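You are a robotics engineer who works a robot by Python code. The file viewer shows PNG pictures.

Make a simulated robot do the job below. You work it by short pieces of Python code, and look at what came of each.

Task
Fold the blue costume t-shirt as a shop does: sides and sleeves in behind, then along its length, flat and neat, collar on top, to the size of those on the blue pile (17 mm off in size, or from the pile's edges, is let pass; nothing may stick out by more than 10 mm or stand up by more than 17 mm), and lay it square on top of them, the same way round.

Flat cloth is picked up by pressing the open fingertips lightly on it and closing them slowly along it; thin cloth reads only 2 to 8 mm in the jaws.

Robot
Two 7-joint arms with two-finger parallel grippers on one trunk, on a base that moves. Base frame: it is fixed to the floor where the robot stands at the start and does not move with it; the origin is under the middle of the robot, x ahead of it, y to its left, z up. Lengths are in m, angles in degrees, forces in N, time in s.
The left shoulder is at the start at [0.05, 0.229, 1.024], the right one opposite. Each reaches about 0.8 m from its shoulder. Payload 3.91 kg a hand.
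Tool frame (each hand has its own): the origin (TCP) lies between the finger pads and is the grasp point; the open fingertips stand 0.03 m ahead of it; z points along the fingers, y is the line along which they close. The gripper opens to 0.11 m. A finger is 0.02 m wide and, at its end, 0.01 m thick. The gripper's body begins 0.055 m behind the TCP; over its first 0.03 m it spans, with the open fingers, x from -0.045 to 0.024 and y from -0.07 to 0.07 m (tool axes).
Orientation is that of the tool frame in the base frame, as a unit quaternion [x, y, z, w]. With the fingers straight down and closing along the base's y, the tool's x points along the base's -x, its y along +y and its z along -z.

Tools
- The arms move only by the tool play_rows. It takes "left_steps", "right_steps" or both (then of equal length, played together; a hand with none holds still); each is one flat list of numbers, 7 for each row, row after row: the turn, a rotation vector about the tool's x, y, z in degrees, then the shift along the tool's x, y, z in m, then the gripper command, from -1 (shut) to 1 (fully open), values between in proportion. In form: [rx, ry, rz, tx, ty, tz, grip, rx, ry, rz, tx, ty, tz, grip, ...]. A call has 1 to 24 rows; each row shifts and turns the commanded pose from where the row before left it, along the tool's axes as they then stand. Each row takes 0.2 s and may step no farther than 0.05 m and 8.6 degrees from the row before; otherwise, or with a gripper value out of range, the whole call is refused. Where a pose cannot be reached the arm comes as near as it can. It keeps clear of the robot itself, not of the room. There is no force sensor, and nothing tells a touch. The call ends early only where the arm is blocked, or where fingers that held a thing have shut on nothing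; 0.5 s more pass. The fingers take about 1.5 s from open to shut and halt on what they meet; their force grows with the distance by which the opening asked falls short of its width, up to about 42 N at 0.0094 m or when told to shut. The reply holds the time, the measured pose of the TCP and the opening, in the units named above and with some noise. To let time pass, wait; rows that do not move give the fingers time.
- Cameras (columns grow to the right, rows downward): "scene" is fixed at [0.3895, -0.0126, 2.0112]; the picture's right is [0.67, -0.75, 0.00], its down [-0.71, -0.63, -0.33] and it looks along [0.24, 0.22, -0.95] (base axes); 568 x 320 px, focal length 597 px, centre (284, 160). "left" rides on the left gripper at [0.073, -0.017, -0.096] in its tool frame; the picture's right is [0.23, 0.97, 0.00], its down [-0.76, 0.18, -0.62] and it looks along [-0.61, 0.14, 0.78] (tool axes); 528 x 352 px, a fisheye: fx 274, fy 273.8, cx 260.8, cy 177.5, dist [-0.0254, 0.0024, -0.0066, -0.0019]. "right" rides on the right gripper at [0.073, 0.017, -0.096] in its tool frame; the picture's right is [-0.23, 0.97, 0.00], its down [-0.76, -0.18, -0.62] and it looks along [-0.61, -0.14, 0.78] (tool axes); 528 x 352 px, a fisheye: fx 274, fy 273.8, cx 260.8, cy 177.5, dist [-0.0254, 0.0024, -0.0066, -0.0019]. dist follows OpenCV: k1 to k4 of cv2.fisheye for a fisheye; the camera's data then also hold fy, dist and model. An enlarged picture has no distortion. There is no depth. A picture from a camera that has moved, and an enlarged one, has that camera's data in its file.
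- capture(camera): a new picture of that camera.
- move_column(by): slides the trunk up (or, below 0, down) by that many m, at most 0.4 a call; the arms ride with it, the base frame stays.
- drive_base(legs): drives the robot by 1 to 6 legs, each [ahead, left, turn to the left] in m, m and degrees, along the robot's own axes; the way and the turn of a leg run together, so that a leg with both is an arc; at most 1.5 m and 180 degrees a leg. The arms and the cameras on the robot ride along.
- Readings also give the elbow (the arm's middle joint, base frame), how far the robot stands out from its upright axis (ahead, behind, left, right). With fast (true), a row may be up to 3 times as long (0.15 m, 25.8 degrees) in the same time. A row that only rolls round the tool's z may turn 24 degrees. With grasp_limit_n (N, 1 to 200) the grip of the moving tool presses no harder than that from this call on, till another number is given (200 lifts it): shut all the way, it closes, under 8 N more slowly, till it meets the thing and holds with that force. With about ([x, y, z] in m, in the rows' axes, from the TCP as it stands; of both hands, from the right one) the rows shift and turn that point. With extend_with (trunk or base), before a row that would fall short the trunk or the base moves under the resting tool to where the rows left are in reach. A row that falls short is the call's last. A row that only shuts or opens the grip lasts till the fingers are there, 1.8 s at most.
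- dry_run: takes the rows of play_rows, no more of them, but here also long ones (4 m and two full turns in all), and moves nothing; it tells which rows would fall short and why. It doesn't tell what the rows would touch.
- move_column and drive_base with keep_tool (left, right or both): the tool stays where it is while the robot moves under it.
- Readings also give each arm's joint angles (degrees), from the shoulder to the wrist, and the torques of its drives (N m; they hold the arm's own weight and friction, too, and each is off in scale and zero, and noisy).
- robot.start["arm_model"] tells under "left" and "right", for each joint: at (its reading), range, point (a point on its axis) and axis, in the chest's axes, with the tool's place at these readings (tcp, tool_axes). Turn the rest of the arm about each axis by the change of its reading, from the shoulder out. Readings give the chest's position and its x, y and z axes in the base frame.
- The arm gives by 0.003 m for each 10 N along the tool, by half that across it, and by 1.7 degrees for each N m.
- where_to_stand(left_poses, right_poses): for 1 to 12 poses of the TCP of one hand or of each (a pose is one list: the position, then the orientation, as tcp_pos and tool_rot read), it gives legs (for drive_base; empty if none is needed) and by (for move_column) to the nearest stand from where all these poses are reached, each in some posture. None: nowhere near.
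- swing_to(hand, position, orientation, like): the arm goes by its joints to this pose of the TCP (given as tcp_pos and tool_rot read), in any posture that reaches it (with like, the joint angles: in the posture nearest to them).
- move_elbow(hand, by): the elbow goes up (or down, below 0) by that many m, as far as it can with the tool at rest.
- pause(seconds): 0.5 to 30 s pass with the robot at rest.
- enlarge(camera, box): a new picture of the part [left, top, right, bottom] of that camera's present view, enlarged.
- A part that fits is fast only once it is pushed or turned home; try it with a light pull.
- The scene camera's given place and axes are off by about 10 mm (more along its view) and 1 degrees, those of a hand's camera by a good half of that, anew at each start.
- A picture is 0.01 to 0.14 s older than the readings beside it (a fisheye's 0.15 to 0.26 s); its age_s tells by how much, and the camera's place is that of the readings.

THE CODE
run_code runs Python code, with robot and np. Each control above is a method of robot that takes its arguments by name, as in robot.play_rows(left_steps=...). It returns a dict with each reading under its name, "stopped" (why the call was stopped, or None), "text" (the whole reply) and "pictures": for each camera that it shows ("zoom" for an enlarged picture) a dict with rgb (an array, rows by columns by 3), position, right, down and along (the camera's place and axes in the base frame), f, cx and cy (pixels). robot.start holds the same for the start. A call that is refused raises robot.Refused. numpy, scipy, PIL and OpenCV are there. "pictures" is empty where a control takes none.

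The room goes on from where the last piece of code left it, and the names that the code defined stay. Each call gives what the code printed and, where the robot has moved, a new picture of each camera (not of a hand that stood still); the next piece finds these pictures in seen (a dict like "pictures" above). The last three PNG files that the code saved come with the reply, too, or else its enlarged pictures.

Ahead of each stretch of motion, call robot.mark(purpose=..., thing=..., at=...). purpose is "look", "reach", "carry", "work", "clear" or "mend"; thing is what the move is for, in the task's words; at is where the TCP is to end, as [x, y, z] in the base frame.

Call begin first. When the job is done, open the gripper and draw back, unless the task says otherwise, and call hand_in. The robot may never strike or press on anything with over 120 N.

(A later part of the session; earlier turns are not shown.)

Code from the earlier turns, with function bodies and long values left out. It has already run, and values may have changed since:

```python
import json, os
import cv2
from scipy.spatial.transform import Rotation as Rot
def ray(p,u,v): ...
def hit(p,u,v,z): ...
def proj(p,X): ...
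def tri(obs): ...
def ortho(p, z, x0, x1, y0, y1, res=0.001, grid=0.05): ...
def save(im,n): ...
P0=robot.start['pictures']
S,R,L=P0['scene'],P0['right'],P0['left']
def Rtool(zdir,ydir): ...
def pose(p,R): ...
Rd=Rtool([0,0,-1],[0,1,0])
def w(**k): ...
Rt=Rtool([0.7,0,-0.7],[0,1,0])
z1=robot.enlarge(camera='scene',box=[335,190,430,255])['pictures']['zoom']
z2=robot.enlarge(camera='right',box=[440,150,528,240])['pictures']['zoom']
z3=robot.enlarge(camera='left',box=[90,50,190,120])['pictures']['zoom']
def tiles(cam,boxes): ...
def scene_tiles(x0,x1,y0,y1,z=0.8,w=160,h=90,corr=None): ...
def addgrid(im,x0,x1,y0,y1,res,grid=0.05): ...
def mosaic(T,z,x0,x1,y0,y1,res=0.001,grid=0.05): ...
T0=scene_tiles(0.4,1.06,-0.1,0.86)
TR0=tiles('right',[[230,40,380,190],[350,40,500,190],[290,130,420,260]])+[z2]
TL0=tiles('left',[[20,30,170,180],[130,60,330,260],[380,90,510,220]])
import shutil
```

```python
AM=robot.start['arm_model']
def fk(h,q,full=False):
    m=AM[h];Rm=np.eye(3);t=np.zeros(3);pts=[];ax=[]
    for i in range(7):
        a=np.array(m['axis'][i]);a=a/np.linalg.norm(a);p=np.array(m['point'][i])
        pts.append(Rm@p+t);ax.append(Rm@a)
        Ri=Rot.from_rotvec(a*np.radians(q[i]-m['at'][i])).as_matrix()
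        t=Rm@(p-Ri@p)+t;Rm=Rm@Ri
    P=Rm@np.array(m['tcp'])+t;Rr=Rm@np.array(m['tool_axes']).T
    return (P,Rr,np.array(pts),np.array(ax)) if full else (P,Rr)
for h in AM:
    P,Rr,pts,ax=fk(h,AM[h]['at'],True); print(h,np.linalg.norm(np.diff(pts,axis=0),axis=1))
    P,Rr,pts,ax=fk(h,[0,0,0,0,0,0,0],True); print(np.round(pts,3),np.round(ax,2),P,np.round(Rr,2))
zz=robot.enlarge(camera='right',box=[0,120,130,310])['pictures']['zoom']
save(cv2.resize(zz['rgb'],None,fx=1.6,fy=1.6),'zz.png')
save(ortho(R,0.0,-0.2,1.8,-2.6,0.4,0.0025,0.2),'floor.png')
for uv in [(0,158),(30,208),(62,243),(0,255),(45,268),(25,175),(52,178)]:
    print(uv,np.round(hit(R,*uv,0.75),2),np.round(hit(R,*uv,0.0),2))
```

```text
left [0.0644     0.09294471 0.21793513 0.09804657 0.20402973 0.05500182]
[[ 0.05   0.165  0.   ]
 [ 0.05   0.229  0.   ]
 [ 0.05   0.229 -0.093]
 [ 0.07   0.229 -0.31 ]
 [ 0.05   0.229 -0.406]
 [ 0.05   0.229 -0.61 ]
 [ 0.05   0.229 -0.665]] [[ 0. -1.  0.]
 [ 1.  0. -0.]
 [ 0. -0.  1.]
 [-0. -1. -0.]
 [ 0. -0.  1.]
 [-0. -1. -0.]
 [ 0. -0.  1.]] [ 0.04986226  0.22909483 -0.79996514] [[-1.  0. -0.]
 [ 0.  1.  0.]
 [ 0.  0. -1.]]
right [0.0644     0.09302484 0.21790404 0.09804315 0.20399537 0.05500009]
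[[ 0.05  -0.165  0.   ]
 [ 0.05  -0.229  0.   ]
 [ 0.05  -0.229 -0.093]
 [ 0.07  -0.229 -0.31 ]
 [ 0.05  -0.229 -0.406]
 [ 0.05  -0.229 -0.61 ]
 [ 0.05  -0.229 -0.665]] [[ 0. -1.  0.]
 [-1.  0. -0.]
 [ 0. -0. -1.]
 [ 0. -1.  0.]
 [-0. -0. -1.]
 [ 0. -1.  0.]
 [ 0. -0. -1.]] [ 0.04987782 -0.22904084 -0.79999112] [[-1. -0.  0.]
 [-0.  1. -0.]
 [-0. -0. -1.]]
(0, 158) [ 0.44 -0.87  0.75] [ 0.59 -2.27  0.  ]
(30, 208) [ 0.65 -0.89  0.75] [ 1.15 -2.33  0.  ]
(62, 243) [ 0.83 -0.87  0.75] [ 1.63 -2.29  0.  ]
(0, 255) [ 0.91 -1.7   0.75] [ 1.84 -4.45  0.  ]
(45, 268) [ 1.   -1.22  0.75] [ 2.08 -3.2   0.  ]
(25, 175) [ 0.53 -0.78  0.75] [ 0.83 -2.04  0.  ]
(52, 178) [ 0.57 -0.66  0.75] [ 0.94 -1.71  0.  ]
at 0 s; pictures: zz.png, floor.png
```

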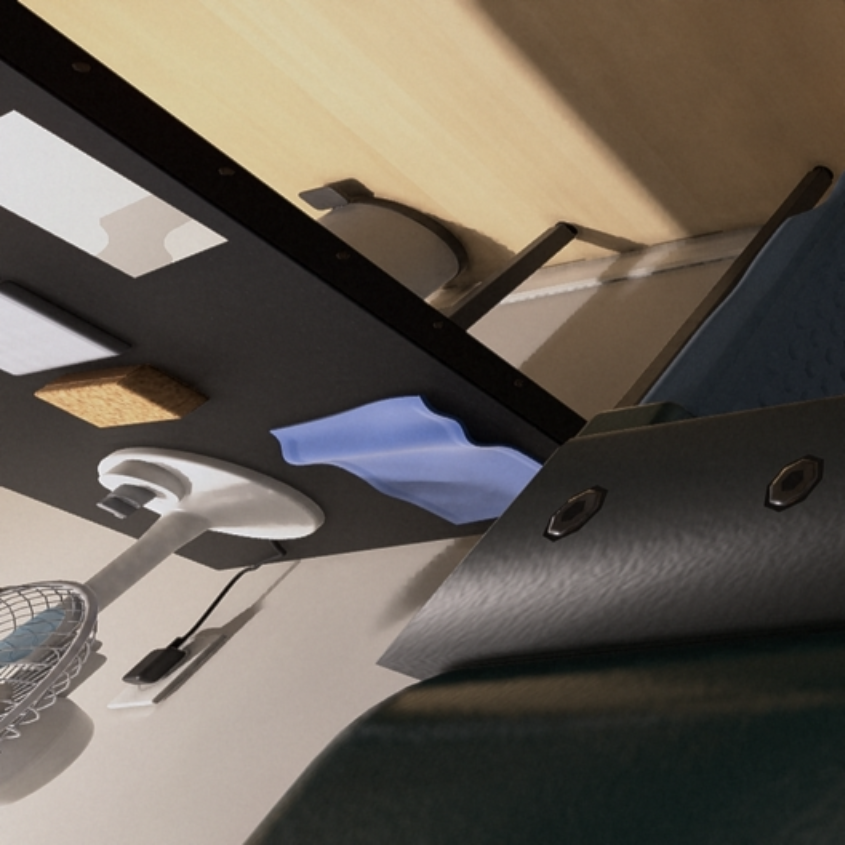

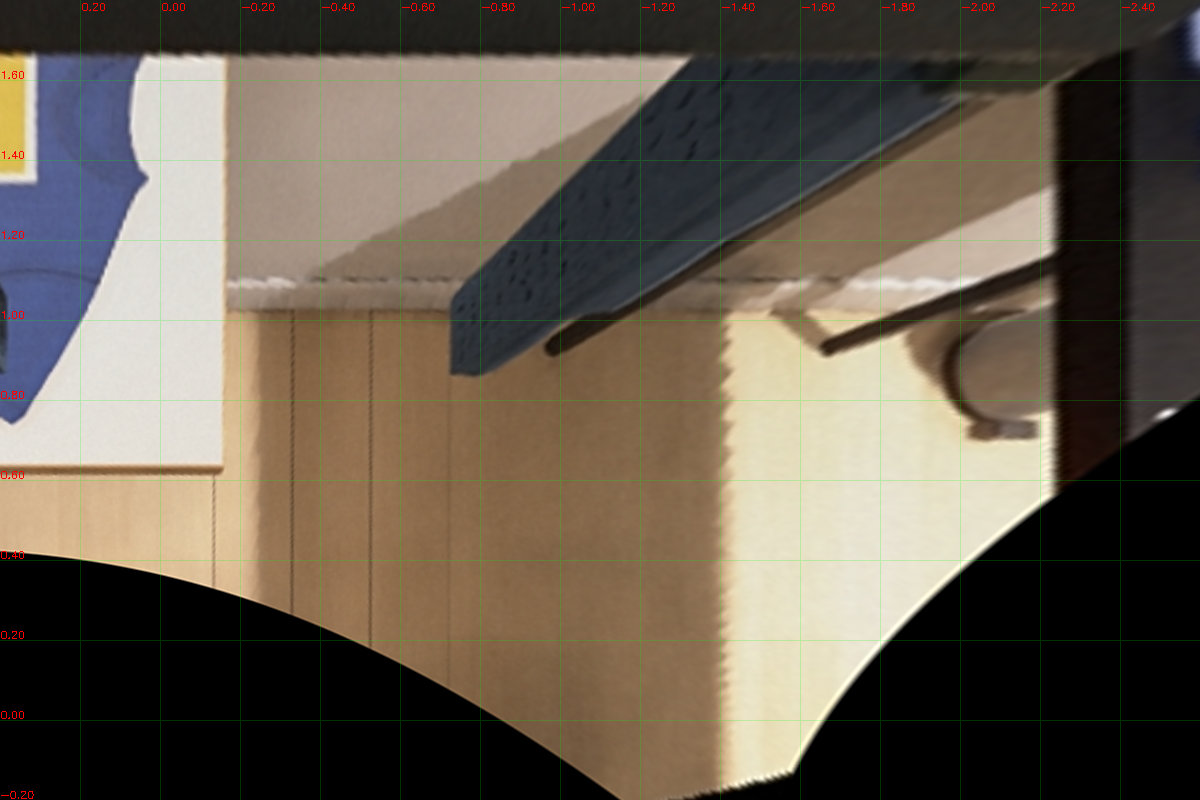

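```python
LIM=np.array(AM['left']['range'])
def Rz(d): return Rot.from_euler('z',d,degrees=True)
def ik(h,P,Rm,q0,it=60):
    q=np.array(q0,float);mid=LIM.mean(1);half=(LIM[:,1]-LIM[:,0])/2
    for k in range(it):
        p,r,pts,ax=fk(h,q,True)
        e=np.r_[P-p,0.3*Rot.from_matrix(Rm@r.T).as_rotvec()]
        if np.linalg.norm(e)<3e-4 and k>1: break
        J=np.vstack([np.cross(ax,p-pts).T,0.3*ax.T])
        u=(q-mid)/half; Wi=np.diag(1/(1+20*u**8))
        Jp=Wi@J.T@np.linalg.inv(J@Wi@J.T+1e-4*np.eye(6))
        dq=Jp@e+((np.eye(7)-Jp@J)@(-0.1*u**7) if k<10 else 0)
        dq*=min(1,0.2/max(1e-9,np.abs(dq).max()))
        q=np.clip(q+np.degrees(dq),LIM[:,0]+2,LIM[:,1]-2)
    return q,np.linalg.norm(e),pts
def simpath(h,way,q,base,zc,show=True):
    B=Rz(base[2]);o=np.array([base[0],base[1],zc]);p,r=fk(h,q);p=B.apply(p)+o;r=B*Rot.from_matrix(r)
    for P,Rr in way:
        P=np.array(P,float);rv=(Rr*r.inv()).as_rotvec();n=int(max(np.linalg.norm(P-p)/0.03,np.linalg.norm(rv)/0.12))+1;worst=0
        for i in range(1,n+1):
            q,e,pts=ik(h,B.inv().apply(p+(P-p)*i/n-o),(B.inv()*Rot.from_rotvec(rv*i/n)*r).as_matrix(),q);worst=max(worst,e)
        p,r=P,Rr
        if show: print(h[0],np.round(P,3),'err %.3f/%.3f'%(e,worst),np.round(q).astype(int),'elb',np.round(B.apply(pts[3])+o,2),'wr',np.round(B.apply(pts[5])+o,2))
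    return q
def G(yaw=0,pitch=0,roll=0):
    # fingers down, closing along heading `yaw`, camera on the left; pitch>0: fingers point ahead; roll>0: fingers point left
    return Rz(yaw)*Rot.from_euler('y',-pitch,degrees=True)*Rot.from_euler('x',roll,degrees=True)*Rtool([0,0,-1],[1,0,0])
qL=AM['left']['at'];qR=AM['right']['at']
A=(0.1,0.17,0)
qL=simpath('left',[([0.59,0.437,0.83],G()),([0.56,0.36,1.03],G(0,15))],qL,A,1.024)
qR=simpath('right',[([0.50,0.118,0.83],G()),([0.56,0.04,1.125],G(0,15))],qR,A,1.024)
print('side')
Bs=(0.5,-0.3,75);zc=1.024+0.22
qL=simpath('left',[([0.418,0.03,1.2],G(90,15)),([0.418,0.35,0.88],G(90,20)),([0.418,0.32,0.83],G(90,40)),([0.418,0.11,0.83],G(90,0)),([0.418,0.2,0.83],G(90,-35))],qL,Bs,zc)
qR=simpath('right',[([0.737,0.03,1.295],G(90,15)),([0.737,0.35,0.975],G(90,20)),([0.737,0.22,0.83],G(90,40)),([0.737,0.02,0.83],G(90,0)),([0.737,0.17,0.97],G(90,0)),([0.737,0.29,0.83],G(90,-20))],qR,Bs,zc)
print('front')
Bf=(0.27,0.26,0);zc=1.024+0.1
qL=simpath('left',[([0.82,0.335,0.83],G(0,0,-12)),([0.63,0.335,1.03],G(0,10,-12)),([0.44,0.335,0.84],G(0,20,-12))],qL,Bf,zc)
qR=simpath('right',[([0.82,0.185,0.83],G(0,0,12)),([0.63,0.185,1.03],G(0,10,12)),([0.44,0.185,0.84],G(0,20,12))],qR,Bf,zc)
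for Bp in [(0.28,0.42,30),(0.26,0.42,45)]:
  print('pile',Bp);zc=1.024+0.1
  simpath('left',[([0.83,0.77,1.08],G(90,35,-25)),([0.83,0.56,0.87],G(90,55,-25))],qL,Bp,zc)
  simpath('right',[([0.96,0.77,1.08],G(90,35,-10)),([0.96,0.56,0.87],G(90,55,-10))],qR,Bp,zc)
```

```text
l [0.59  0.437 0.83 ] err 0.000/0.000 [-56 140  39  95 116 -63 -53] elb [0.36 0.59 1.15] wr [0.59 0.44 1.02]
l [0.56 0.36 1.03] err 0.000/0.000 [-43 138  65 103 112 -83 -35] elb [0.32 0.59 1.19] wr [0.51 0.36 1.21]
r [0.5   0.118 0.83 ] err 0.000/0.000 [ 110   22 -114  108  -76   70  -11] elb [ 0.43 -0.16  1.12] wr [0.5  0.12 1.02]
r [0.56  0.04  1.125] err 0.000/0.000 [ 139   29 -105   87  -61   94  -35] elb [ 0.34 -0.19  1.23] wr [0.51 0.04 1.31]
side
l [0.418 0.03  1.2  ] err 0.000/0.000 [-35 133  69 138 115 -82   8] elb [ 0.12 -0.01  1.42] wr [ 0.42 -0.02  1.38]
l [0.418 0.35  0.88 ] err 0.205/0.205 [-64 145  31  78  92 -30 -16] elb [0.19 0.08 1.34] wr [0.33 0.3  1.19]
l [0.418 0.32  0.83 ] err 0.263/0.263 [-64 145  26  94  25 -42  50] elb [0.19 0.08 1.34] wr [0.34 0.23 1.13]
l [0.418 0.11  0.83 ] err 0.163/0.241 [-64 145  28 111  77 -32  12] elb [0.19 0.08 1.34] wr [0.38 0.15 1.12]
l [0.418 0.2   0.83 ] err 0.271/0.271 [-64 145  27  69 155 -64 -66] elb [0.19 0.08 1.34] wr [0.29 0.33 1.2 ]
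r [0.737 0.03  1.295] err 0.000/0.000 [ 139   43 -101  112  -61   89  -37] elb [ 0.97 -0.21  1.42] wr [ 0.74 -0.02  1.48]
r [0.737 0.35  0.975] err 0.000/0.000 [  83   -2 -100   27  -90   60  -75] elb [ 0.79 -0.01  1.2 ] wr [0.74 0.28 1.15]
r [0.737 0.22  0.83 ] err 0.000/0.000 [  70   25 -113   81 -154   40   -7] elb [ 0.91 -0.08  1.14] wr [0.74 0.1  0.98]
r [0.737 0.02  0.83 ] err 0.000/0.000 [  69   38 -107  106 -116   67  -29] elb [ 0.97 -0.13  1.15] wr [0.74 0.02 1.02]
r [0.737 0.17  0.97 ] err 0.000/0.000 [ 84  25 -97  81 -94  80 -48] elb [ 0.92 -0.06  1.21] wr [0.74 0.17 1.16]
r [0.737 0.29  0.83 ] err 0.081/0.081 [ 70  -6 -93  15 -93  83 -82] elb [ 0.73 -0.02  1.14] wr [0.74 0.26 1.04]
front
l [0.82  0.335 0.83 ] err 0.213/0.213 [-64 145  47  81 125 -45 -47] elb [0.56 0.65 1.23] wr [0.81 0.52 1.13]
l [0.63  0.335 1.03 ] err 0.000/0.178 [-52 143  68 126 108 -62  -8] elb [0.53 0.66 1.28] wr [0.6  0.37 1.21]
l [0.44  0.335 0.84 ] err 0.348/0.348 [-64 145  42 142  31 -80  62] elb [0.56 0.66 1.23] wr [0.53 0.42 1.04]
r [0.82  0.185 0.83 ] err 0.000/0.000 [ 76  21 -87  69 -93  75 -43] elb [ 0.61 -0.06  1.05] wr [0.82 0.15 1.02]
r [0.63  0.185 1.03 ] err 0.000/0.000 [101  40 -83 126 -84  84  -3] elb [ 0.57 -0.15  1.18] wr [0.6  0.15 1.21]
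r [0.44  0.185 0.84 ] err 0.123/0.129 [  85   14 -129  142 -150   91   58] elb [ 0.62 -0.03  1.09] wr [0.43 0.18 0.97]
pile (0.28, 0.42, 30)
l [0.83 0.77 1.08] err 0.280/0.280 [-64 145  75  79  70 -82  34] elb [0.34 0.9  1.24] wr [0.63 0.86 1.27]
l [0.83 0.56 0.87] err 0.599/0.599 [ -64  145   63  103   64 -108   95] elb [0.34 0.91 1.23] wr [0.6  0.77 1.16]
r [0.96 0.77 1.08] err 0.035/0.035 [  99  -11  -82    4  -77   66 -139] elb [0.68 0.44 1.17] wr [0.9  0.64 1.22]
r [0.96 0.56 0.87] err 0.000/0.017 [  61   41  -65   65  -74   39 -144] elb [0.72 0.19 1.01] wr [0.93 0.41 0.98]
pile (0.26, 0.42, 45)
l [0.83 0.77 1.08] err 0.464/0.464 [-64 145  78  81  69 -80  39] elb [0.19 0.9  1.24] wr [0.49 0.92 1.28]
l [0.83 0.56 0.87] err 0.776/0.776 [ -64  145   67  109   69 -113  113] elb [0.19 0.9  1.23] wr [0.47 0.81 1.17]
r [0.96 0.77 1.08] err 0.000/0.003 [ 100   17  -89   21  -76   68 -129] elb [0.72 0.45 1.18] wr [0.93 0.66 1.23]
r [0.96 0.56 0.87] err 0.000/0.000 [  53   66  -64   76  -62   32 -147] elb [0.74 0.18 1.04] wr [0.93 0.41 0.98]
at 0 s; pictures: none, as the robot has not moved
```

```python
qL=[100,35,-105,95,100,-75,-30];qR=AM['right']['at']
A=(0.1,0.17,0)
qL=simpath('left',[([0.59,0.437,0.93],G()),([0.59,0.437,0.83],G()),([0.56,0.36,1.03],G(0,15))],qL,A,1.024)
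qR=simpath('right',[([0.50,0.118,0.83],G()),([0.56,0.04,1.125],G(0,15))],qR,A,1.024)
print('side')
Bs=(0.5,-0.27,75);zc=1.024+0.18
qL=simpath('left',[([0.418,0.03,1.2],G(90,20)),([0.418,0.35,0.88],G(90,30)),([0.418,0.32,0.83],G(90,40)),([0.418,0.11,0.83],G(90,0)),([0.418,0.2,0.83],G(90,-35))],qL,Bs,zc)
qR=simpath('right',[([0.737,0.03,1.295],G(90,20)),([0.737,0.35,0.975],G(90,20)),([0.737,0.22,0.83],G(90,40)),([0.737,0.02,0.83],G(90,0)),([0.737,0.17,0.97],G(90,0)),([0.737,0.29,0.83],G(90,0))],qR,Bs,zc)
print('front')
Bf=(0.27,0.26,0);zc=1.024+0.05
qL=simpath('left',[([0.82,0.335,0.83],G(0,0,-12)),([0.63,0.335,1.03],G(0,10,-12)),([0.5,0.335,0.84],G(0,0,-12))],qL,Bf,zc)
qR=simpath('right',[([0.82,0.185,0.83],G(0,0,12)),([0.63,0.185,1.03],G(0,10,12)),([0.5,0.185,0.84],G(0,0,12))],qR,Bf,zc)
for Bp in [(0.3,0.45,20),(0.28,0.45,30),(0.26,0.45,45)]:
  print('pile',Bp);zc=1.024+0.05
  simpath('left',[([0.83,0.77,1.08],G(90,35,-30)),([0.83,0.56,0.87],G(90,55,-30))],qL,Bp,zc)
  simpath('right',[([0.96,0.77,1.08],G(90,35,-15)),([0.96,0.56,0.87],G(90,55,-15))],qR,Bp,zc)
```

```text
l [0.59  0.437 0.93 ] err 0.000/0.000 [ 114   49 -106   92  105  -92  -49] elb [0.35 0.62 1.11] wr [0.59 0.44 1.12]
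l [0.59  0.437 0.83 ] err 0.000/0.000 [ 101   51 -106   95   96  -82  -47] elb [0.36 0.63 1.06] wr [0.59 0.44 1.02]
l [0.56 0.36 1.03] err 0.000/0.000 [ 126   45 -101  103  105  -91  -32] elb [0.34 0.6  1.16] wr [0.51 0.36 1.21]
r [0.5   0.118 0.83 ] err 0.000/0.000 [ 110   22 -114  108  -76   70  -11] elb [ 0.43 -0.16  1.12] wr [0.5  0.12 1.02]
r [0.56  0.04  1.125] err 0.000/0.000 [ 139   29 -105   87  -61   94  -35] elb [ 0.34 -0.19  1.23] wr [0.51 0.04 1.31]
side
l [0.418 0.03  1.2  ] err 0.000/0.000 [142  47 -93 139 120 -92  15] elb [0.12 0.03 1.38] wr [ 0.42 -0.03  1.38]
l [0.418 0.35  0.88 ] err 0.000/0.000 [  81   41 -106   89   51  -59  -10] elb [0.17 0.12 1.16] wr [0.42 0.26 1.04]
l [0.418 0.32  0.83 ] err 0.000/0.000 [  71   41 -106   94   26  -60    7] elb [0.17 0.11 1.12] wr [0.42 0.2  0.98]
l [0.418 0.11  0.83 ] err 0.000/0.000 [  68   48 -101  117   63  -73    0] elb [0.13 0.09 1.12] wr [0.42 0.11 1.02]
l [0.418 0.2   0.83 ] err 0.000/0.000 [ 70  32 -98  66 108 -90 -44] elb [0.22 0.12 1.11] wr [0.42 0.31 0.99]
r [0.737 0.03  1.295] err 0.000/0.000 [144  46 -97 114 -58  92 -35] elb [ 0.97 -0.2   1.39] wr [ 0.74 -0.03  1.47]
r [0.737 0.35  0.975] err 0.000/0.000 [  90   10 -102   51  -92   63  -62] elb [0.85 0.01 1.2 ] wr [0.74 0.28 1.15]
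r [0.737 0.22  0.83 ] err 0.000/0.000 [  74   31 -112   95 -154   47   -7] elb [ 0.94 -0.07  1.12] wr [0.74 0.1  0.98]
r [0.737 0.02  0.83 ] err 0.000/0.000 [  72   43 -106  117 -116   71  -25] elb [ 0.98 -0.12  1.12] wr [0.74 0.02 1.02]
r [0.737 0.17  0.97 ] err 0.000/0.000 [ 89  30 -97  92 -91  83 -43] elb [ 0.94 -0.05  1.2 ] wr [0.74 0.17 1.16]
r [0.737 0.29  0.83 ] err 0.000/0.000 [ 73   1 -96  30 -93  72 -74] elb [0.79 0.01 1.11] wr [0.74 0.29 1.02]
front
l [0.82  0.335 0.83 ] err 0.000/0.000 [ 85  23 -92  72  94 -76 -41] elb [0.61 0.59 1.05] wr [0.82 0.37 1.02]
l [0.63  0.335 1.03 ] err 0.000/0.000 [112  39 -85 122 106 -84  -6] elb [0.55 0.67 1.17] wr [0.6  0.37 1.21]
l [0.5   0.335 0.84 ] err 0.030/0.030 [  86   38 -100  142   74  -75   19] elb [0.57 0.67 1.05] wr [0.52 0.37 1.02]
r [0.82  0.185 0.83 ] err 0.000/0.000 [ 84  23 -90  72 -87  76 -41] elb [ 0.61 -0.07  1.04] wr [0.82 0.15 1.02]
r [0.63  0.185 1.03 ] err 0.000/0.000 [112  39 -85 122 -74  84  -6] elb [ 0.55 -0.15  1.17] wr [0.6  0.15 1.21]
r [0.5   0.185 0.84 ] err 0.029/0.029 [  86   38 -100  142 -106   74   19] elb [ 0.58 -0.14  1.05] wr [0.52 0.15 1.02]
pile (0.3, 0.45, 20)
l [0.83 0.77 1.08] err 0.000/0.000 [ 116   19 -102   82   70  -87   31] elb [0.49 0.85 1.2 ] wr [0.74 0.68 1.21]
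l [0.83 0.56 0.87] err 0.000/0.000 [  85  -19 -107   62   40 -103   46] elb [0.58 0.67 1.04] wr [0.74 0.43 0.96]
r [0.96 0.77 1.08] err 0.039/0.039 [ 104  -20  -81    4  -78   66 -136] elb [0.66 0.44 1.14] wr [0.88 0.64 1.21]
r [0.96 0.56 0.87] err 0.000/0.020 [  71   36  -76   71  -78   36 -133] elb [0.72 0.18 0.99] wr [0.91 0.41 0.98]
pile (0.28, 0.45, 30)
l [0.83 0.77 1.08] err 0.000/0.000 [112   1 -98  62  69 -82  21] elb [0.47 0.81 1.19] wr [0.74 0.68 1.21]
l [0.83 0.56 0.87] err 0.138/0.138 [ 72 -21 -90  45  13 -99  29] elb [0.51 0.69 0.99] wr [0.75 0.53 0.94]
r [0.96 0.77 1.08] err 0.017/0.017 [ 104   -5  -80    8  -83   68 -133] elb [0.67 0.47 1.15] wr [0.9  0.65 1.22]
r [0.96 0.56 0.87] err 0.000/0.000 [  68   51  -73   77  -77   34 -132] elb [0.72 0.18 1.  ] wr [0.91 0.41 0.98]
pile (0.26, 0.45, 45)
l [0.83 0.77 1.08] err 0.116/0.116 [108 -21 -90  23  68 -73   1] elb [0.42 0.75 1.16] wr [0.71 0.77 1.23]
l [0.83 0.56 0.87] err 0.331/0.331 [ 68 -21 -90  40   8 -95  24] elb [0.41 0.74 0.97] wr [0.69 0.67 0.91]
r [0.96 0.77 1.08] err 0.000/0.000 [ 104   27  -85   39  -86   69 -118] elb [0.74 0.43 1.14] wr [0.91 0.66 1.23]
r [0.96 0.56 0.87] err 0.000/0.000 [  65   75  -77   86  -65   27 -137] elb [0.73 0.18 1.04] wr [0.91 0.41 0.98]
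at 0 s; pictures: none, as the robot has not moved
```

```python
import warnings; warnings.filterwarnings('ignore')
E0=np.array([0.02,0,-0.31]);F0=np.array([-0.02,0,-0.30]);R0=np.diag([-1.,1,-1])
_q4=np.linspace(8,144,300);_w=E0+Rot.from_euler('y',-_q4[:,None],degrees=True).apply(F0);_d=np.linalg.norm(_w,axis=1)
def aik(h,P,Rm,nphi=72):
    sg=1 if h=='left' else -1;Sh=np.array([0.05,0.229*sg,0]);W=P-0.19*Rm[:,2]-Sh;d=np.linalg.norm(W)
    if d>_d[0] or d<_d[-1]: return None
    q4=np.interp(-d,-_d,_q4);R4=Rot.from_euler('y',-q4,degrees=True);w0=E0+R4.apply(F0)
    a=np.cross(w0,W);Ra=Rot.from_rotvec(a/np.linalg.norm(a)*np.arctan2(np.linalg.norm(a),w0@W))
    Rs=Rot.from_rotvec(np.linspace(0,2*np.pi,nphi,endpoint=False)[:,None]*W/d)*Ra
    e=Rs.as_euler('YXZ',degrees=True);w=((Rs*R4).inv()*Rot.from_matrix(Rm@R0)).as_euler('ZYZ',degrees=True)
    el=Rs.apply(E0)+Sh;out=[]
    for fl in (0,1):
        ww=w if fl==0 else np.stack([w[:,0]+180,-w[:,1],w[:,2]+180],1)
        q=np.stack([-e[:,0],sg*e[:,1],sg*e[:,2],np.full(nphi,q4),sg*ww[:,0],-sg*ww[:,1],sg*ww[:,2]],1);q=(q+180)%360-180
        out.append(q)
    q=np.vstack(out);el=np.vstack([el,el]);mg=np.minimum(q-LIM[:,0],LIM[:,1]-q).min(1)
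    return q,el,mg,W+Sh
P,Rr=fk('right',AM['right']['at']);q,el,mg,W=aik('right',P,Rr);i=np.argmin(np.abs(q-AM['right']['at']).sum(1));print(q[i].round(),AM['right']['at'])
def best(h,P,Rr,base,zc,branch=True):
    B=Rz(base[2]);o=np.array([base[0],base[1],zc]);r=aik(h,B.inv().apply(np.array(P)-o),(B.inv()*Rr).as_matrix())
    if r is None: return -99,None,None
    q,el,mg,W=r;el=B.apply(el)+o
    sc=np.minimum(mg,np.minimum(np.minimum(0.755-el[:,1],0.96-el[:,0]),el[:,2]-0.9)*500+5)
    if branch: sc=np.where((q[:,5]<0) if h=='left' else (q[:,5]>0),sc,-50)
    i=np.argmax(sc);return sc[i],q[i].round(),el[i].round(2)
res=[]
for bx in (0.24,0.28):
 for by in (0.3,0.35,0.4,0.44):
  for th in (0,10,20,30,40):
   for zc in (1.02,1.1,1.18):
    b=(bx,by,th)
    sl=max((min(best('left',P,G(90,pi,ro),b,zc)[0] for P,pi in (([0.84,0.73,1.08],35),([0.84,0.65,0.97],40),([0.84,0.56,0.87],45))),ro) for ro in (-20,-35,-50))
    sr=max((min(best('right',P,G(90,pi,ro),b,zc)[0] for P,pi in (([0.95,0.73,1.08],35),([0.95,0.65,0.97],40),([0.95,0.56,0.87],45))),ro) for ro in (-5,-15,-30))
    res.append((min(sl[0],sr[0]),b,zc,sl,sr))
res.sort(key=lambda r:-r[0])
for r in res[:15]: print(round(r[0]),r[1],r[2],np.round(r[3]),np.round(r[4]))
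```

```text
[ 140.   11. -109.   76.  -41.  -97. -121.] [139.26, 11.43, -107.66, 75.87, -42.38, 97.38, -119.93]
16 (0.28, 0.44, 20) 1.18 [ 16. -50.] [ 17. -30.]
12 (0.28, 0.4, 30) 1.1 [ 12. -50.] [ 25. -30.]
11 (0.28, 0.44, 20) 1.1 [ 13. -50.] [ 11. -30.]
9 (0.28, 0.4, 30) 1.18 [  9. -50.] [ 29. -30.]
7 (0.28, 0.35, 40) 1.02 [  7. -50.] [  7. -30.]
6 (0.28, 0.44, 30) 1.02 [  6. -50.] [ 31. -30.]
5 (0.28, 0.35, 40) 1.1 [  5. -50.] [ 34. -30.]
5 (0.28, 0.44, 30) 1.1 [  5. -50.] [ 37. -30.]
2 (0.28, 0.44, 30) 1.18 [  2. -50.] [ 39. -30.]
2 (0.28, 0.35, 40) 1.18 [  2. -50.] [ 37. -30.]
0 (0.28, 0.4, 40) 1.02 [ -0. -50.] [ 42. -30.]
-2 (0.28, 0.4, 40) 1.1 [ -2. -50.] [ 47. -30.]
-2 (0.24, 0.44, 30) 1.1 [ -2. -50.] [ 29. -30.]
-5 (0.28, 0.4, 40) 1.18 [ -5. -50.] [ 49. -30.]
-7 (0.28, 0.44, 40) 1.02 [ -7. -50.] [ 43. -30.]
at 0 s; pictures: none, as the robot has not moved
```

```python
def aik(h,P,Rm,nphi=72):
    sg=1 if h=='left' else -1;Sh=np.array([0.05,0.229*sg,0]);W=P-0.19*Rm[:,2]-Sh;d=np.linalg.norm(W)
    if d>_d[0] or d<_d[-1]: return None
    q4=np.interp(-d,-_d,_q4);R4=Rot.from_euler('y',-q4,degrees=True);w0=E0+R4.apply(F0)
    a=np.cross(w0,W);Ra=Rot.from_rotvec(a/np.linalg.norm(a)*np.arctan2(np.linalg.norm(a),w0@W))
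    Rs=Rot.from_rotvec(np.linspace(0,2*np.pi,nphi,endpoint=False)[:,None]*W/d)*Ra
    e=Rs.as_euler('YXZ',degrees=True);w=((Rs*R4).inv()*Rot.from_matrix(Rm@R0)).as_euler('ZYZ',degrees=True)
    el=Rs.apply(E0)+Sh;out=[]
    for fl in (0,1):
        ww=w if fl==0 else np.stack([w[:,0]+180,-w[:,1],w[:,2]+180],1)
        q=np.stack([-e[:,0],sg*e[:,1],sg*e[:,2],np.full(nphi,q4),sg*ww[:,0],-ww[:,1],sg*ww[:,2]],1);q=(q+180)%360-180
        out.append(q)
    q=np.vstack(out);el=np.vstack([el,el]);mg=np.minimum(q-LIM[:,0],LIM[:,1]-q).min(1)
    return q,el,mg,W+Sh
res=[]
for bx in (0.25,0.29):
 for by in (0.35,0.4,0.44):
  for th in (10,20,30,40):
   for zc in (1.05,1.12,1.2):
    b=(bx,by,th)
    sl=max((min(best('left',P,G(90,pi,ro),b,zc)[0] for P,pi in (([0.83,0.73,1.08],35),([0.83,0.65,0.97],40),([0.83,0.56,0.87],45))),ro) for ro in (-35,-50,-65))
    sr=max((min(best('right',P,G(90,pi,ro),b,zc)[0] for P,pi in (([0.95,0.73,1.08],35),([0.95,0.65,0.97],40),([0.95,0.56,0.87],45))),ro) for ro in (-5,-15,-30))
    res.append((min(sl[0],sr[0]),b,zc,sl,sr))
res.sort(key=lambda r:-r[0])
for r in res[:10]: print(round(r[0]),r[1],r[2],np.round(r[3]),np.round(r[4]))
b=(0.28,0.42,25)
for P,pi in (([0.83,0.73,1.08],35),([0.83,0.65,0.97],40),([0.83,0.56,0.87],45)):
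    print(best('left',P,G(90,pi,-50),b,1.12)); P[0]=0.95; print(best('right',P,G(90,pi,-25),b,1.12))
print('F1')
for b in [(0.28,0.44,0),(0.28,0.42,15),(0.28,0.4,25)]:
  for P,pi in (([0.93,0.75,1.04],45),([0.81,0.75,0.87],50)):
    print(b,best('left',P,G(0,pi,10)*Rz(180),b,1.1,False)); P[1]=0.6; print(b,best('right',P,G(0,pi,30)*Rz(180),b,1.1,False))
```

```text
18 (0.29, 0.4, 30) 1.2 [ 18. -65.] [ 24. -30.]
18 (0.29, 0.44, 20) 1.2 [ 18. -65.] [ 20. -30.]
17 (0.29, 0.35, 40) 1.05 [ 17. -65.] [ 31. -30.]
16 (0.29, 0.35, 40) 1.12 [ 16. -65.] [ 24. -30.]
15 (0.29, 0.4, 30) 1.05 [ 15. -50.] [ 23. -30.]
14 (0.29, 0.4, 30) 1.12 [ 14. -50.] [ 28. -30.]
13 (0.29, 0.35, 40) 1.2 [ 13. -65.] [ 30. -15.]
12 (0.29, 0.44, 30) 1.2 [ 12. -65.] [ 37. -15.]
11 (0.25, 0.4, 30) 1.2 [ 11. -65.] [ 20. -30.]
11 (0.29, 0.44, 20) 1.12 [ 11. -50.] [ 17. -30.]
(np.float64(17.93658525352862), array([ 57.,  -5., -29.,  90.,  -6., -91., -13.]), array([0.49, 0.73, 0.96]))
(np.float64(16.85306454963782), array([ 100.,   -6.,  -89.,   21.,  -88.,   57., -119.]), array([0.67, 0.41, 1.17]))
(np.float64(18.106396025982626), array([ 49.,  -4., -49.,  88., -13., -86.,   4.]), array([0.46, 0.72, 0.93]))
(np.float64(44.35646696440173), array([  88.,   21.,  -90.,   62., -104.,   44.,  -99.]), array([0.73, 0.27, 1.11]))
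(np.float64(15.674049890157363), array([ 63.,  -7., -89.,  73.,   0., -85.,  39.]), array([0.5 , 0.71, 0.98]))
(np.float64(53.819170176715005), array([  76.,   37.,  -90.,   75., -110.,   29.,  -99.]), array([0.72, 0.18, 1.06]))
F1
(0.28, 0.44, 0) (np.float64(19.489885010129), array([ 58.,  -4.,  13.,  85., -16., -95.,  77.]), array([0.6 , 0.65, 0.95]))
(0.28, 0.44, 0) (np.float64(16.681794584760866), array([ 98.,  -6., -92.,  51.,  77., -44., -37.]), array([0.63, 0.26, 1.14]))
(0.28, 0.44, 0) (np.float64(-4.621820606301753), array([120., -24., 152., 116., -16., -41., -47.]), array([0.59, 0.55, 1.23]))
(0.28, 0.44, 0) (np.float64(26.630477741845226), array([ 71.,   4., -90.,  85.,  23., -52.,  -4.]), array([0.62, 0.21, 1.  ]))
(0.28, 0.42, 15) (np.float64(21.108258587400115), array([ 67.,  -2., -12.,  64.,   3., -85.,  92.]), array([0.55, 0.72, 1.  ]))
(0.28, 0.42, 15) (np.float64(38.35097524833927), array([ 96.,  15., -88.,  71.,  62., -52., -22.]), array([0.7 , 0.23, 1.13]))
(0.28, 0.42, 15) (np.float64(-8.42670350914471), array([ 29., -31.,  21., 101., -18., -70.,  55.]), array([0.45, 0.54, 0.87]))
(0.28, 0.42, 15) (np.float64(42.052348559664836), array([ 70.,  19., -89.,  97.,  18., -60.,   5.]), array([0.68, 0.21, 1.  ]))
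(0.28, 0.4, 25) (np.float64(18.08131216348457), array([ 79.,  -4., -36.,  44.,  24., -72.,  98.]), array([0.52, 0.73, 1.06]))
(0.28, 0.4, 25) (np.float64(50.92404715219175), array([ 96.,  28., -89.,  81.,  58., -56., -15.]), array([0.73, 0.22, 1.13]))
(0.28, 0.4, 25) (np.float64(-5.203241496775927), array([ 41.,  14., -36.,  90.,  13., -69., 108.]), array([0.39, 0.77, 0.88]))
(0.28, 0.4, 25) (np.float64(40.97253715263503), array([  81.,   28., -102.,  103.,   19.,  -62.,   21.]), array([0.73, 0.22, 1.05]))
at 0 s; pictures: none, as the robot has not moved
```

```python
ST={k:v for k,v in robot.start.items() if k!='pictures'}
LOG=[]
def upd(r):
    for k,v in r.items():
        if k not in('pictures',): ST[k]=v
    if r.get('pictures'): LOG.append(r['pictures'])
    if r.get('stopped'): print('STOPPED',r['stopped'])
    return r
def cur(h): return np.array(ST[h+'_tcp_pos']),Rot.from_quat(ST[h+'_tool_rot'])
def gcmd(gap): return float(np.clip(gap/0.11*2-1,-1,1))
GR={'left':1.0,'right':1.0}
def mkrows(start,seq):
    p,r=start;rows=[]
    for P,Rr,g in seq:
        rv=np.degrees((r.inv()*Rr).as_rotvec());t=r.inv().apply(np.array(P)-p)
        rows.append([float(v) for v in np.r_[rv,t,g]]);p,r=np.array(P,float),Rr
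    return rows
def lin(a,b,n,ease=False):
    (p,r,g),(P,Rr,G_)=a,b;p=np.array(p,float);P=np.array(P,float);rv=(Rr*r.inv()).as_rotvec();out=[]
    for i in range(1,n+1):
        u=i/n
        if ease: u=0.5*u+0.5*(0.5-0.5*np.cos(np.pi*u))
        out.append((p+(P-p)*u,Rot.from_rotvec(rv*u)*r,g+(G_-g)*u))
    return out
def here(h): p,r=cur(h);return (p,r,GR[h])
def show():
    for h in('left','right'):
        print(h,ST[h+'_tcp_pos'],ST[h+'_tool_rot'],'gap',ST[h+'_finger_gap'],'q',ST[h+'_joint angles'],'tq',ST[h+'_joint torques'],'elb',ST[h+'_elbow'])
    print('base',ST['robot x, y, heading'],'chest',ST['chest position'],'out',ST['stands out'],'t',ST['clock'])
def dry(L=None,R=None):
    k={}
    if L: k['left_steps']=sum(mkrows(cur('left'),L),[])
    if R: k['right_steps']=sum(mkrows(cur('right'),R),[])
    r=robot.dry_run(**k);print(r['text']);return r
r=dry(R=lin(here('right'),([0.41,-0.05,0.93],G(),0),12))
print({k:v for k,v in r.items() if k not in('pictures','text')})
r=dry(L=lin(here('left'),([0.49,0.27,0.83],G(),0),12))
```

```text
every row is in reach
{'stopped': None, 'every row is in reach': ''}
every row is in reach
at 0 s; pictures: scene
```

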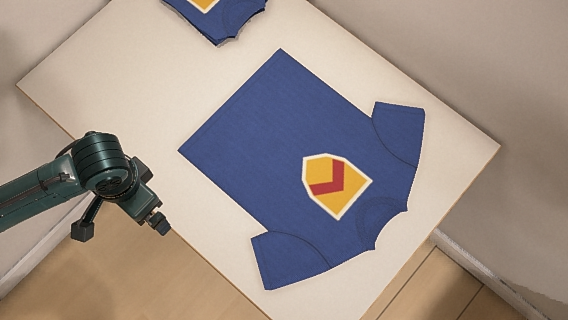

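```python
robot.mark(purpose='reach',thing='blue t-shirt',at=[0.515,0.117,1.116])
r=upd(robot.drive_base(legs=[[0.10,0.14,0]]));show();print(r['text'])
```

```text
left [0.5302, 0.4795, 1.0783] [-0.001, 1.0, -0.002, -0.004] gap 0.1098 q [-24.6, 133.0, 39.7, 87.9, 128.7, -97.6, 24.4] tq [11.5, 5.48, 5.9, -2.29, 0.11, -0.01, -0.04] elb [0.2551, 0.587, 1.2179]
right [0.5152, 0.1172, 1.1162] [0.003, 1.0, -0.001, 0.001] gap 0.1098 q [139.3, 11.4, -107.7, 75.9, -42.4, 97.4, -119.9] tq [6.89, 2.21, 2.14, -3.59, 0.13, 0.02, -0.16] elb [0.3549, -0.1309, 1.2531]
base [0.0986, 0.1408, -0.1] chest [0.0994, 0.1406, 1.024] out [0.48, 0.3, 0.52, 0.34] t 2.1
clock: 2.1
left_tcp_pos: [0.5302, 0.4795, 1.0783]
left_tool_rot: [-0.001, 1.0, -0.002, -0.004]
left_finger_gap: 0.1098
left_joint angles: [-24.6, 133.0, 39.7, 87.9, 128.7, -97.6, 24.4]
left_joint torques: [11.5, 5.48, 5.9, -2.29, 0.11, -0.01, -0.04]
left_elbow: [0.2551, 0.587, 1.2179]
right_tcp_pos: [0.5152, 0.1172, 1.1162]
right_tool_rot: [0.003, 1.0, -0.001, 0.001]
right_finger_gap: 0.1098
right_joint angles: [139.3, 11.4, -107.7, 75.9, -42.4, 97.4, -119.9]
right_joint torques: [6.89, 2.21, 2.14, -3.59, 0.13, 0.02, -0.16]
right_elbow: [0.3549, -0.1309, 1.2531]
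trunk travel left (down, up): [-0.244, 0.259]
robot x, y, heading: [0.0986, 0.1408, -0.1]
stands out: [0.48, 0.3, 0.52, 0.34]
chest position: [0.0994, 0.1406, 1.024]
chest axes: [[1.0, 0.0001, -0.0002], [-0.0001, 1.0, -0.0002], [0.0002, 0.0002, 1.0]]
at 2 s; pictures: scene, right, left
```

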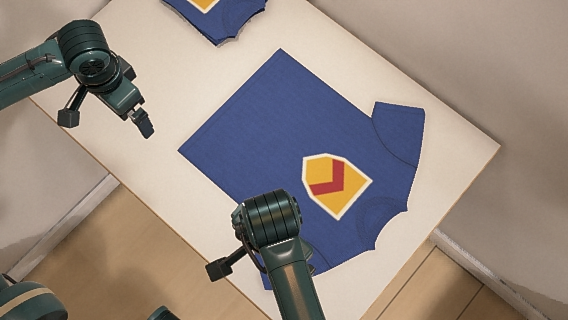

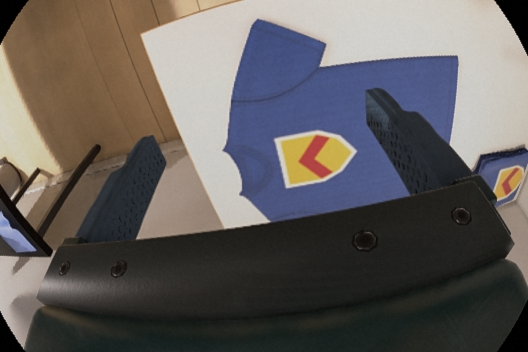

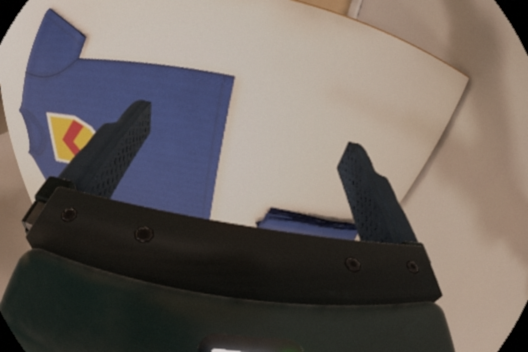

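```python
P1=dict(seen)
zp_r=robot.enlarge(camera='right',box=[462,135,528,215])['pictures']['zoom']
zp_l=robot.enlarge(camera='left',box=[248,170,378,260])['pictures']['zoom']
TR1=tiles('right',[[130,10,280,160],[220,10,370,160],[340,30,480,170],[210,110,370,230]])
TL1=tiles('left',[[10,0,130,120],[10,80,130,200],[150,40,280,170],[400,30,500,130]])
def feat(im):
    im=im.astype(np.float32)+1; return np.clip((im[...,2]-im[...,0])/(im[...,2]+im[...,0])*5+0.1,-1,1)
KP=np.array([[0.472,0.112],[0.528,0.203],[0.564,0.188],[0.563,0.452],[0.898,0.453],[0.901,0.188],[0.938,0.204],[0.994,0.114],[0.679,-0.002],[0.788,-0.002],[0.676,0.093],[0.791,0.093],[0.733,0.238]])
ZT=0.803;rs=0.0005
def patch(T,c,hw): return mosaic(T,ZT,c[0]-hw,c[0]+hw-1e-9,c[1]-hw,c[1]+hw-1e-9,rs,0)
def sig(im):
    f=feat(im); return cv2.GaussianBlur((f>0.45).astype(np.float32),(0,0),2)
def match(T,c):
    tp=sig(patch(T0,c,0.016)); im=sig(patch(T,c,0.036))
    if tp.std()<0.1: return None
    m=cv2.matchTemplate(im,tp,cv2.TM_SQDIFF)/tp.size; i,j=np.unravel_index(m.argmin(),m.shape)
    return np.array([c[0]+0.02-i*rs,c[1]+0.02-j*rs]),m.min()
views={'R0':('right',TR0,P0['right']),'L0':('left',TL0,P0['left']),'R1':('right',TR1,P1['right']),'L1':('left',TL1,P1['left'])}
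OBS=[]
for n,(h,T,p) in views.items():
    for k,c in enumerate(KP):
        m=match(T,c)
        if m and m[1]<0.012:
            print(n,k,np.round((m[0]-c)*1000,1),round(float(m[1]),4)); OBS.append((h,p,k,np.r_[m[0],ZT]))
save(cv2.resize(zp_r['rgb'],None,fx=2,fy=2,interpolation=cv2.INTER_CUBIC),'a.png');save(cv2.resize(zp_l['rgb'],None,fx=2.5,fy=2.5,interpolation=cv2.INTER_CUBIC),'b.png')
```

```text
R0 0 [ 6.5 11. ] 0.0003
R0 1 [ 7.5 11. ] 0.0005
R0 3 [ 9.  12.5] 0.0027
R0 8 [6.  9.5] 0.0005
R0 10 [7.5 9.5] 0.0001
L0 0 [12.5  9.5] 0.0011
L0 1 [10.5  5.5] 0.0007
L0 3 [10. -1.] 0.0
L0 12 [5. 6.] 0.0003
R1 0 [ 5.  10.5] 0.0006
R1 1 [ 6.  10.5] 0.0003
R1 2 [ 5.5 10.5] 0.0005
R1 3 [ 8. 11.] 0.0006
R1 8 [5. 9.] 0.0002
R1 9 [5.  8.5] 0.0001
R1 10 [6. 9.] 0.0001
R1 11 [7. 8.] 0.0002
R1 12 [7.  9.5] 0.0007
L1 0 [15.5 13. ] 0.0009
L1 1 [13.5  9. ] 0.0004
L1 2 [12.5 10.5] 0.0003
L1 3 [12.5  2. ] 0.001
L1 8 [ 7.5 19.5] 0.0007
L1 9 [ 2. 20.] 0.0028
L1 10 [ 8. 12.] 0.0008
L1 11 [ 6.  12.5] 0.0001
at 2 s; pictures: a.png, b.png
```

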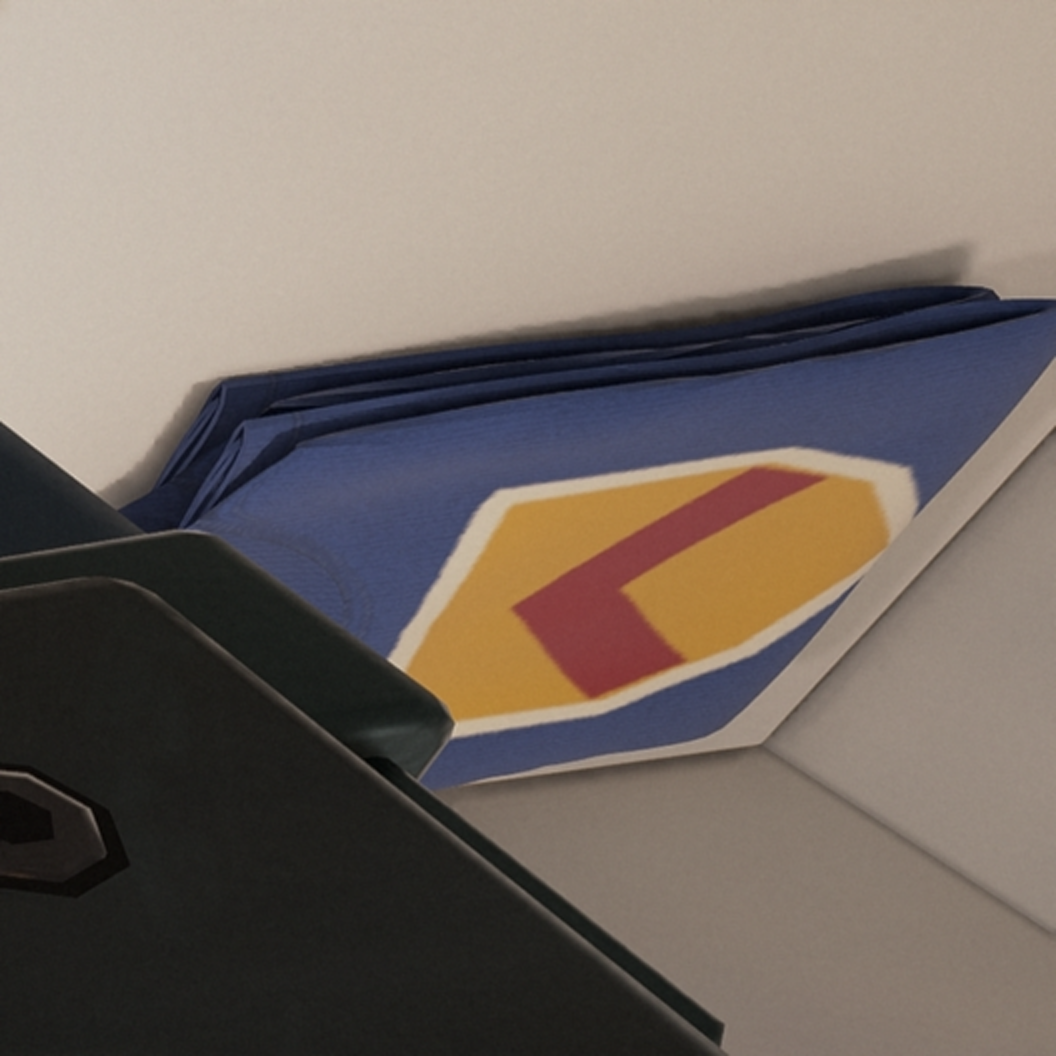

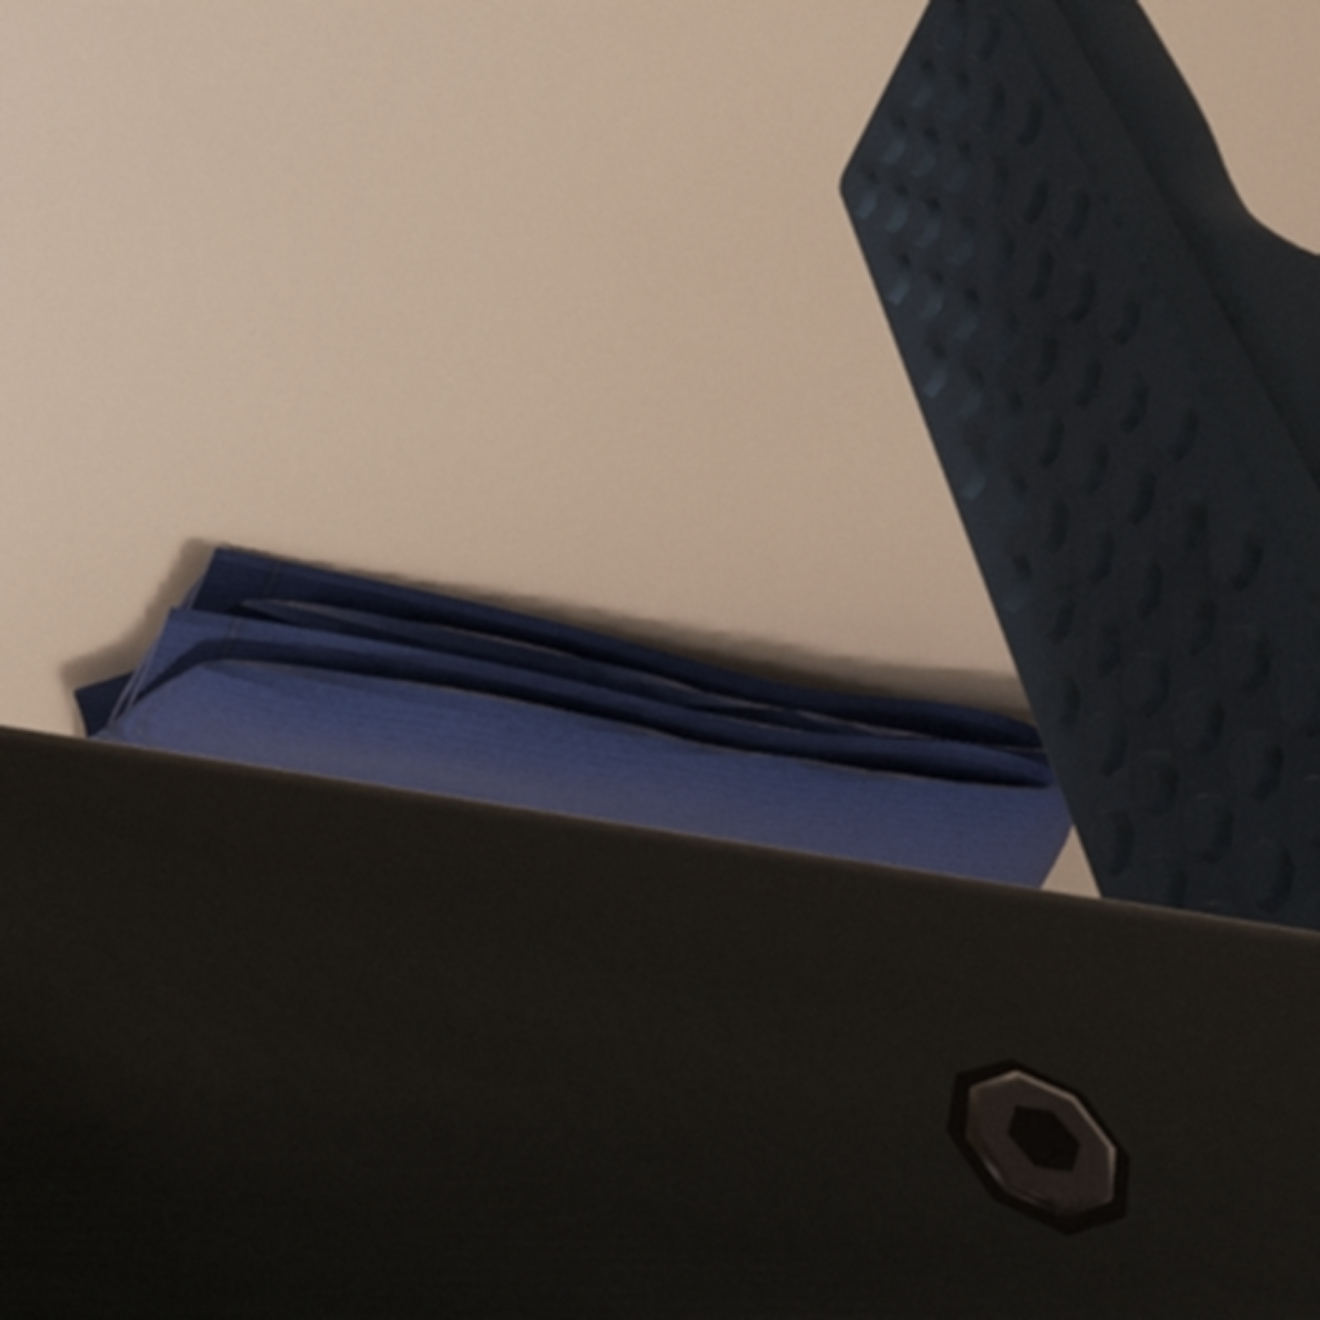

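```python
robot.mark(purpose='reach',thing='blue t-shirt hem corner',at=[0.595,0.44,0.95])
try:
    r=upd(robot.swing_to(hand='left',position=[0.595,0.44,0.95],orientation=[float(v) for v in G().as_quat()],like=[112,42,-104,90,102,-88,-45]));show()
except robot.Refused as e: print('refused',e)
```

```text
left [0.5947, 0.4404, 0.9502] [0.707, 0.707, 0.0, -0.001] gap 0.1098 q [119.2, 50.2, -111.3, 88.2, 108.2, -92.6, -55.1] tq [15.0, -2.3, 7.23, -1.34, 0.13, 0.03, -0.05] elb [0.3391, 0.596, 1.1209]
right [0.5152, 0.1173, 1.1162] [0.003, 1.0, -0.001, 0.001] gap 0.1098 q [139.6, 11.3, -108.1, 75.9, -42.0, 97.2, -120.2] tq [7.48, 2.58, 2.4, -3.45, 0.16, 0.08, -0.24] elb [0.354, -0.1309, 1.2539]
base [0.0988, 0.1412, -0.1] chest [0.0995, 0.1408, 1.0238] out [0.57, 0.3, 0.52, 0.34] t 7.4
at 7 s; pictures: scene, left
```

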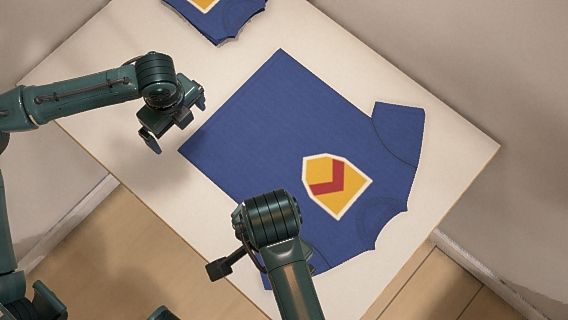

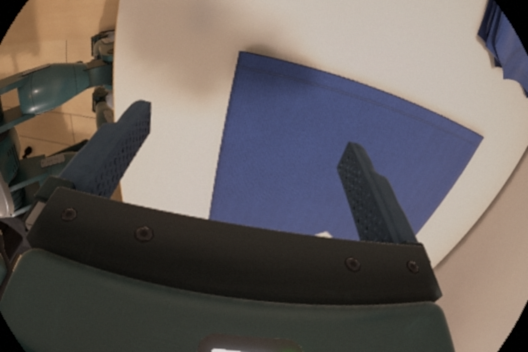

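```python
P2=dict(seen)
TL2=tiles('left',[[190,10,300,120],[420,80,520,190],[100,80,180,160],[310,120,390,200]])
zb=robot.enlarge(camera='left',box=[0,10,170,260])['pictures']['zoom'];save(cv2.resize(zb['rgb'],None,fx=1.5,fy=1.5),'b.png')
def play(L=None,R=None,startL=None,startR=None,**kw):
    k={}
    if L: k['left_steps']=sum(mkrows(startL or cur('left'),L),[])
    if R: k['right_steps']=sum(mkrows(startR or cur('right'),R),[])
    r=upd(robot.play_rows(**k,**kw))
    for h,s in(('left',L),('right',R)):
        if s:
            GR[h]=s[-1][2];CMD[h]=(np.array(s[-1][0],float),s[-1][1]);p,q=cur(h)
            print(h,'at',p.round(4),'err mm',((p-s[-1][0])*1000).round(1),'deg',np.degrees((q*s[-1][1].inv()).as_rotvec()).round(1),'gap',ST[h+'_finger_gap'],'tq',ST[h+'_joint torques'])
    return r
CMD={}
robot.mark(purpose='reach',thing='blue t-shirt sleeve and hem corner',at=[0.505,0.127,0.875])
g4=gcmd(0.04)
r=play(L=lin(here('left'),([0.595,0.44,0.875],G(),g4),14,True),R=lin(here('right'),([0.505,0.127,0.875],G(),g4),14,True));show()
```

```text
left at [0.5951 0.4404 0.8741] err mm [ 0.1  0.4 -0.9] deg [-0.2  0.1  0. ] gap 0.0399 tq [15.38, -1.06, 7.5, -0.99, 0.1, -0.06, -0.03]
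right at [0.5047 0.127  0.8747] err mm [-0.3  0.  -0.3] deg [-0.1  0.1  0.2] gap 0.0395 tq [7.41, 2.01, 1.92, -3.24, 0.15, -0.1, -0.21]
left [0.5951, 0.4404, 0.8741] [0.707, 0.707, -0.002, 0.001] gap 0.0399 q [111.3, 52.1, -113.0, 91.8, 103.0, -83.8, -53.6] tq [15.38, -1.06, 7.5, -0.99, 0.1, -0.06, -0.03] elb [0.343, 0.6029, 1.092]
right [0.5047, 0.127, 0.8747] [0.706, 0.708, -0.001, 0.0] gap 0.0395 q [132.7, 4.5, -131.7, 101.3, -45.4, 55.1, -24.8] tq [7.41, 2.01, 1.92, -3.24, 0.15, -0.1, -0.21] elb [0.386, -0.0979, 1.2251]
base [0.0988, 0.1412, -0.1] chest [0.0998, 0.1405, 1.0247] out [0.55, 0.3, 0.53, 0.3] t 10.8
at 11 s; pictures: scene, right, left, b.png
```

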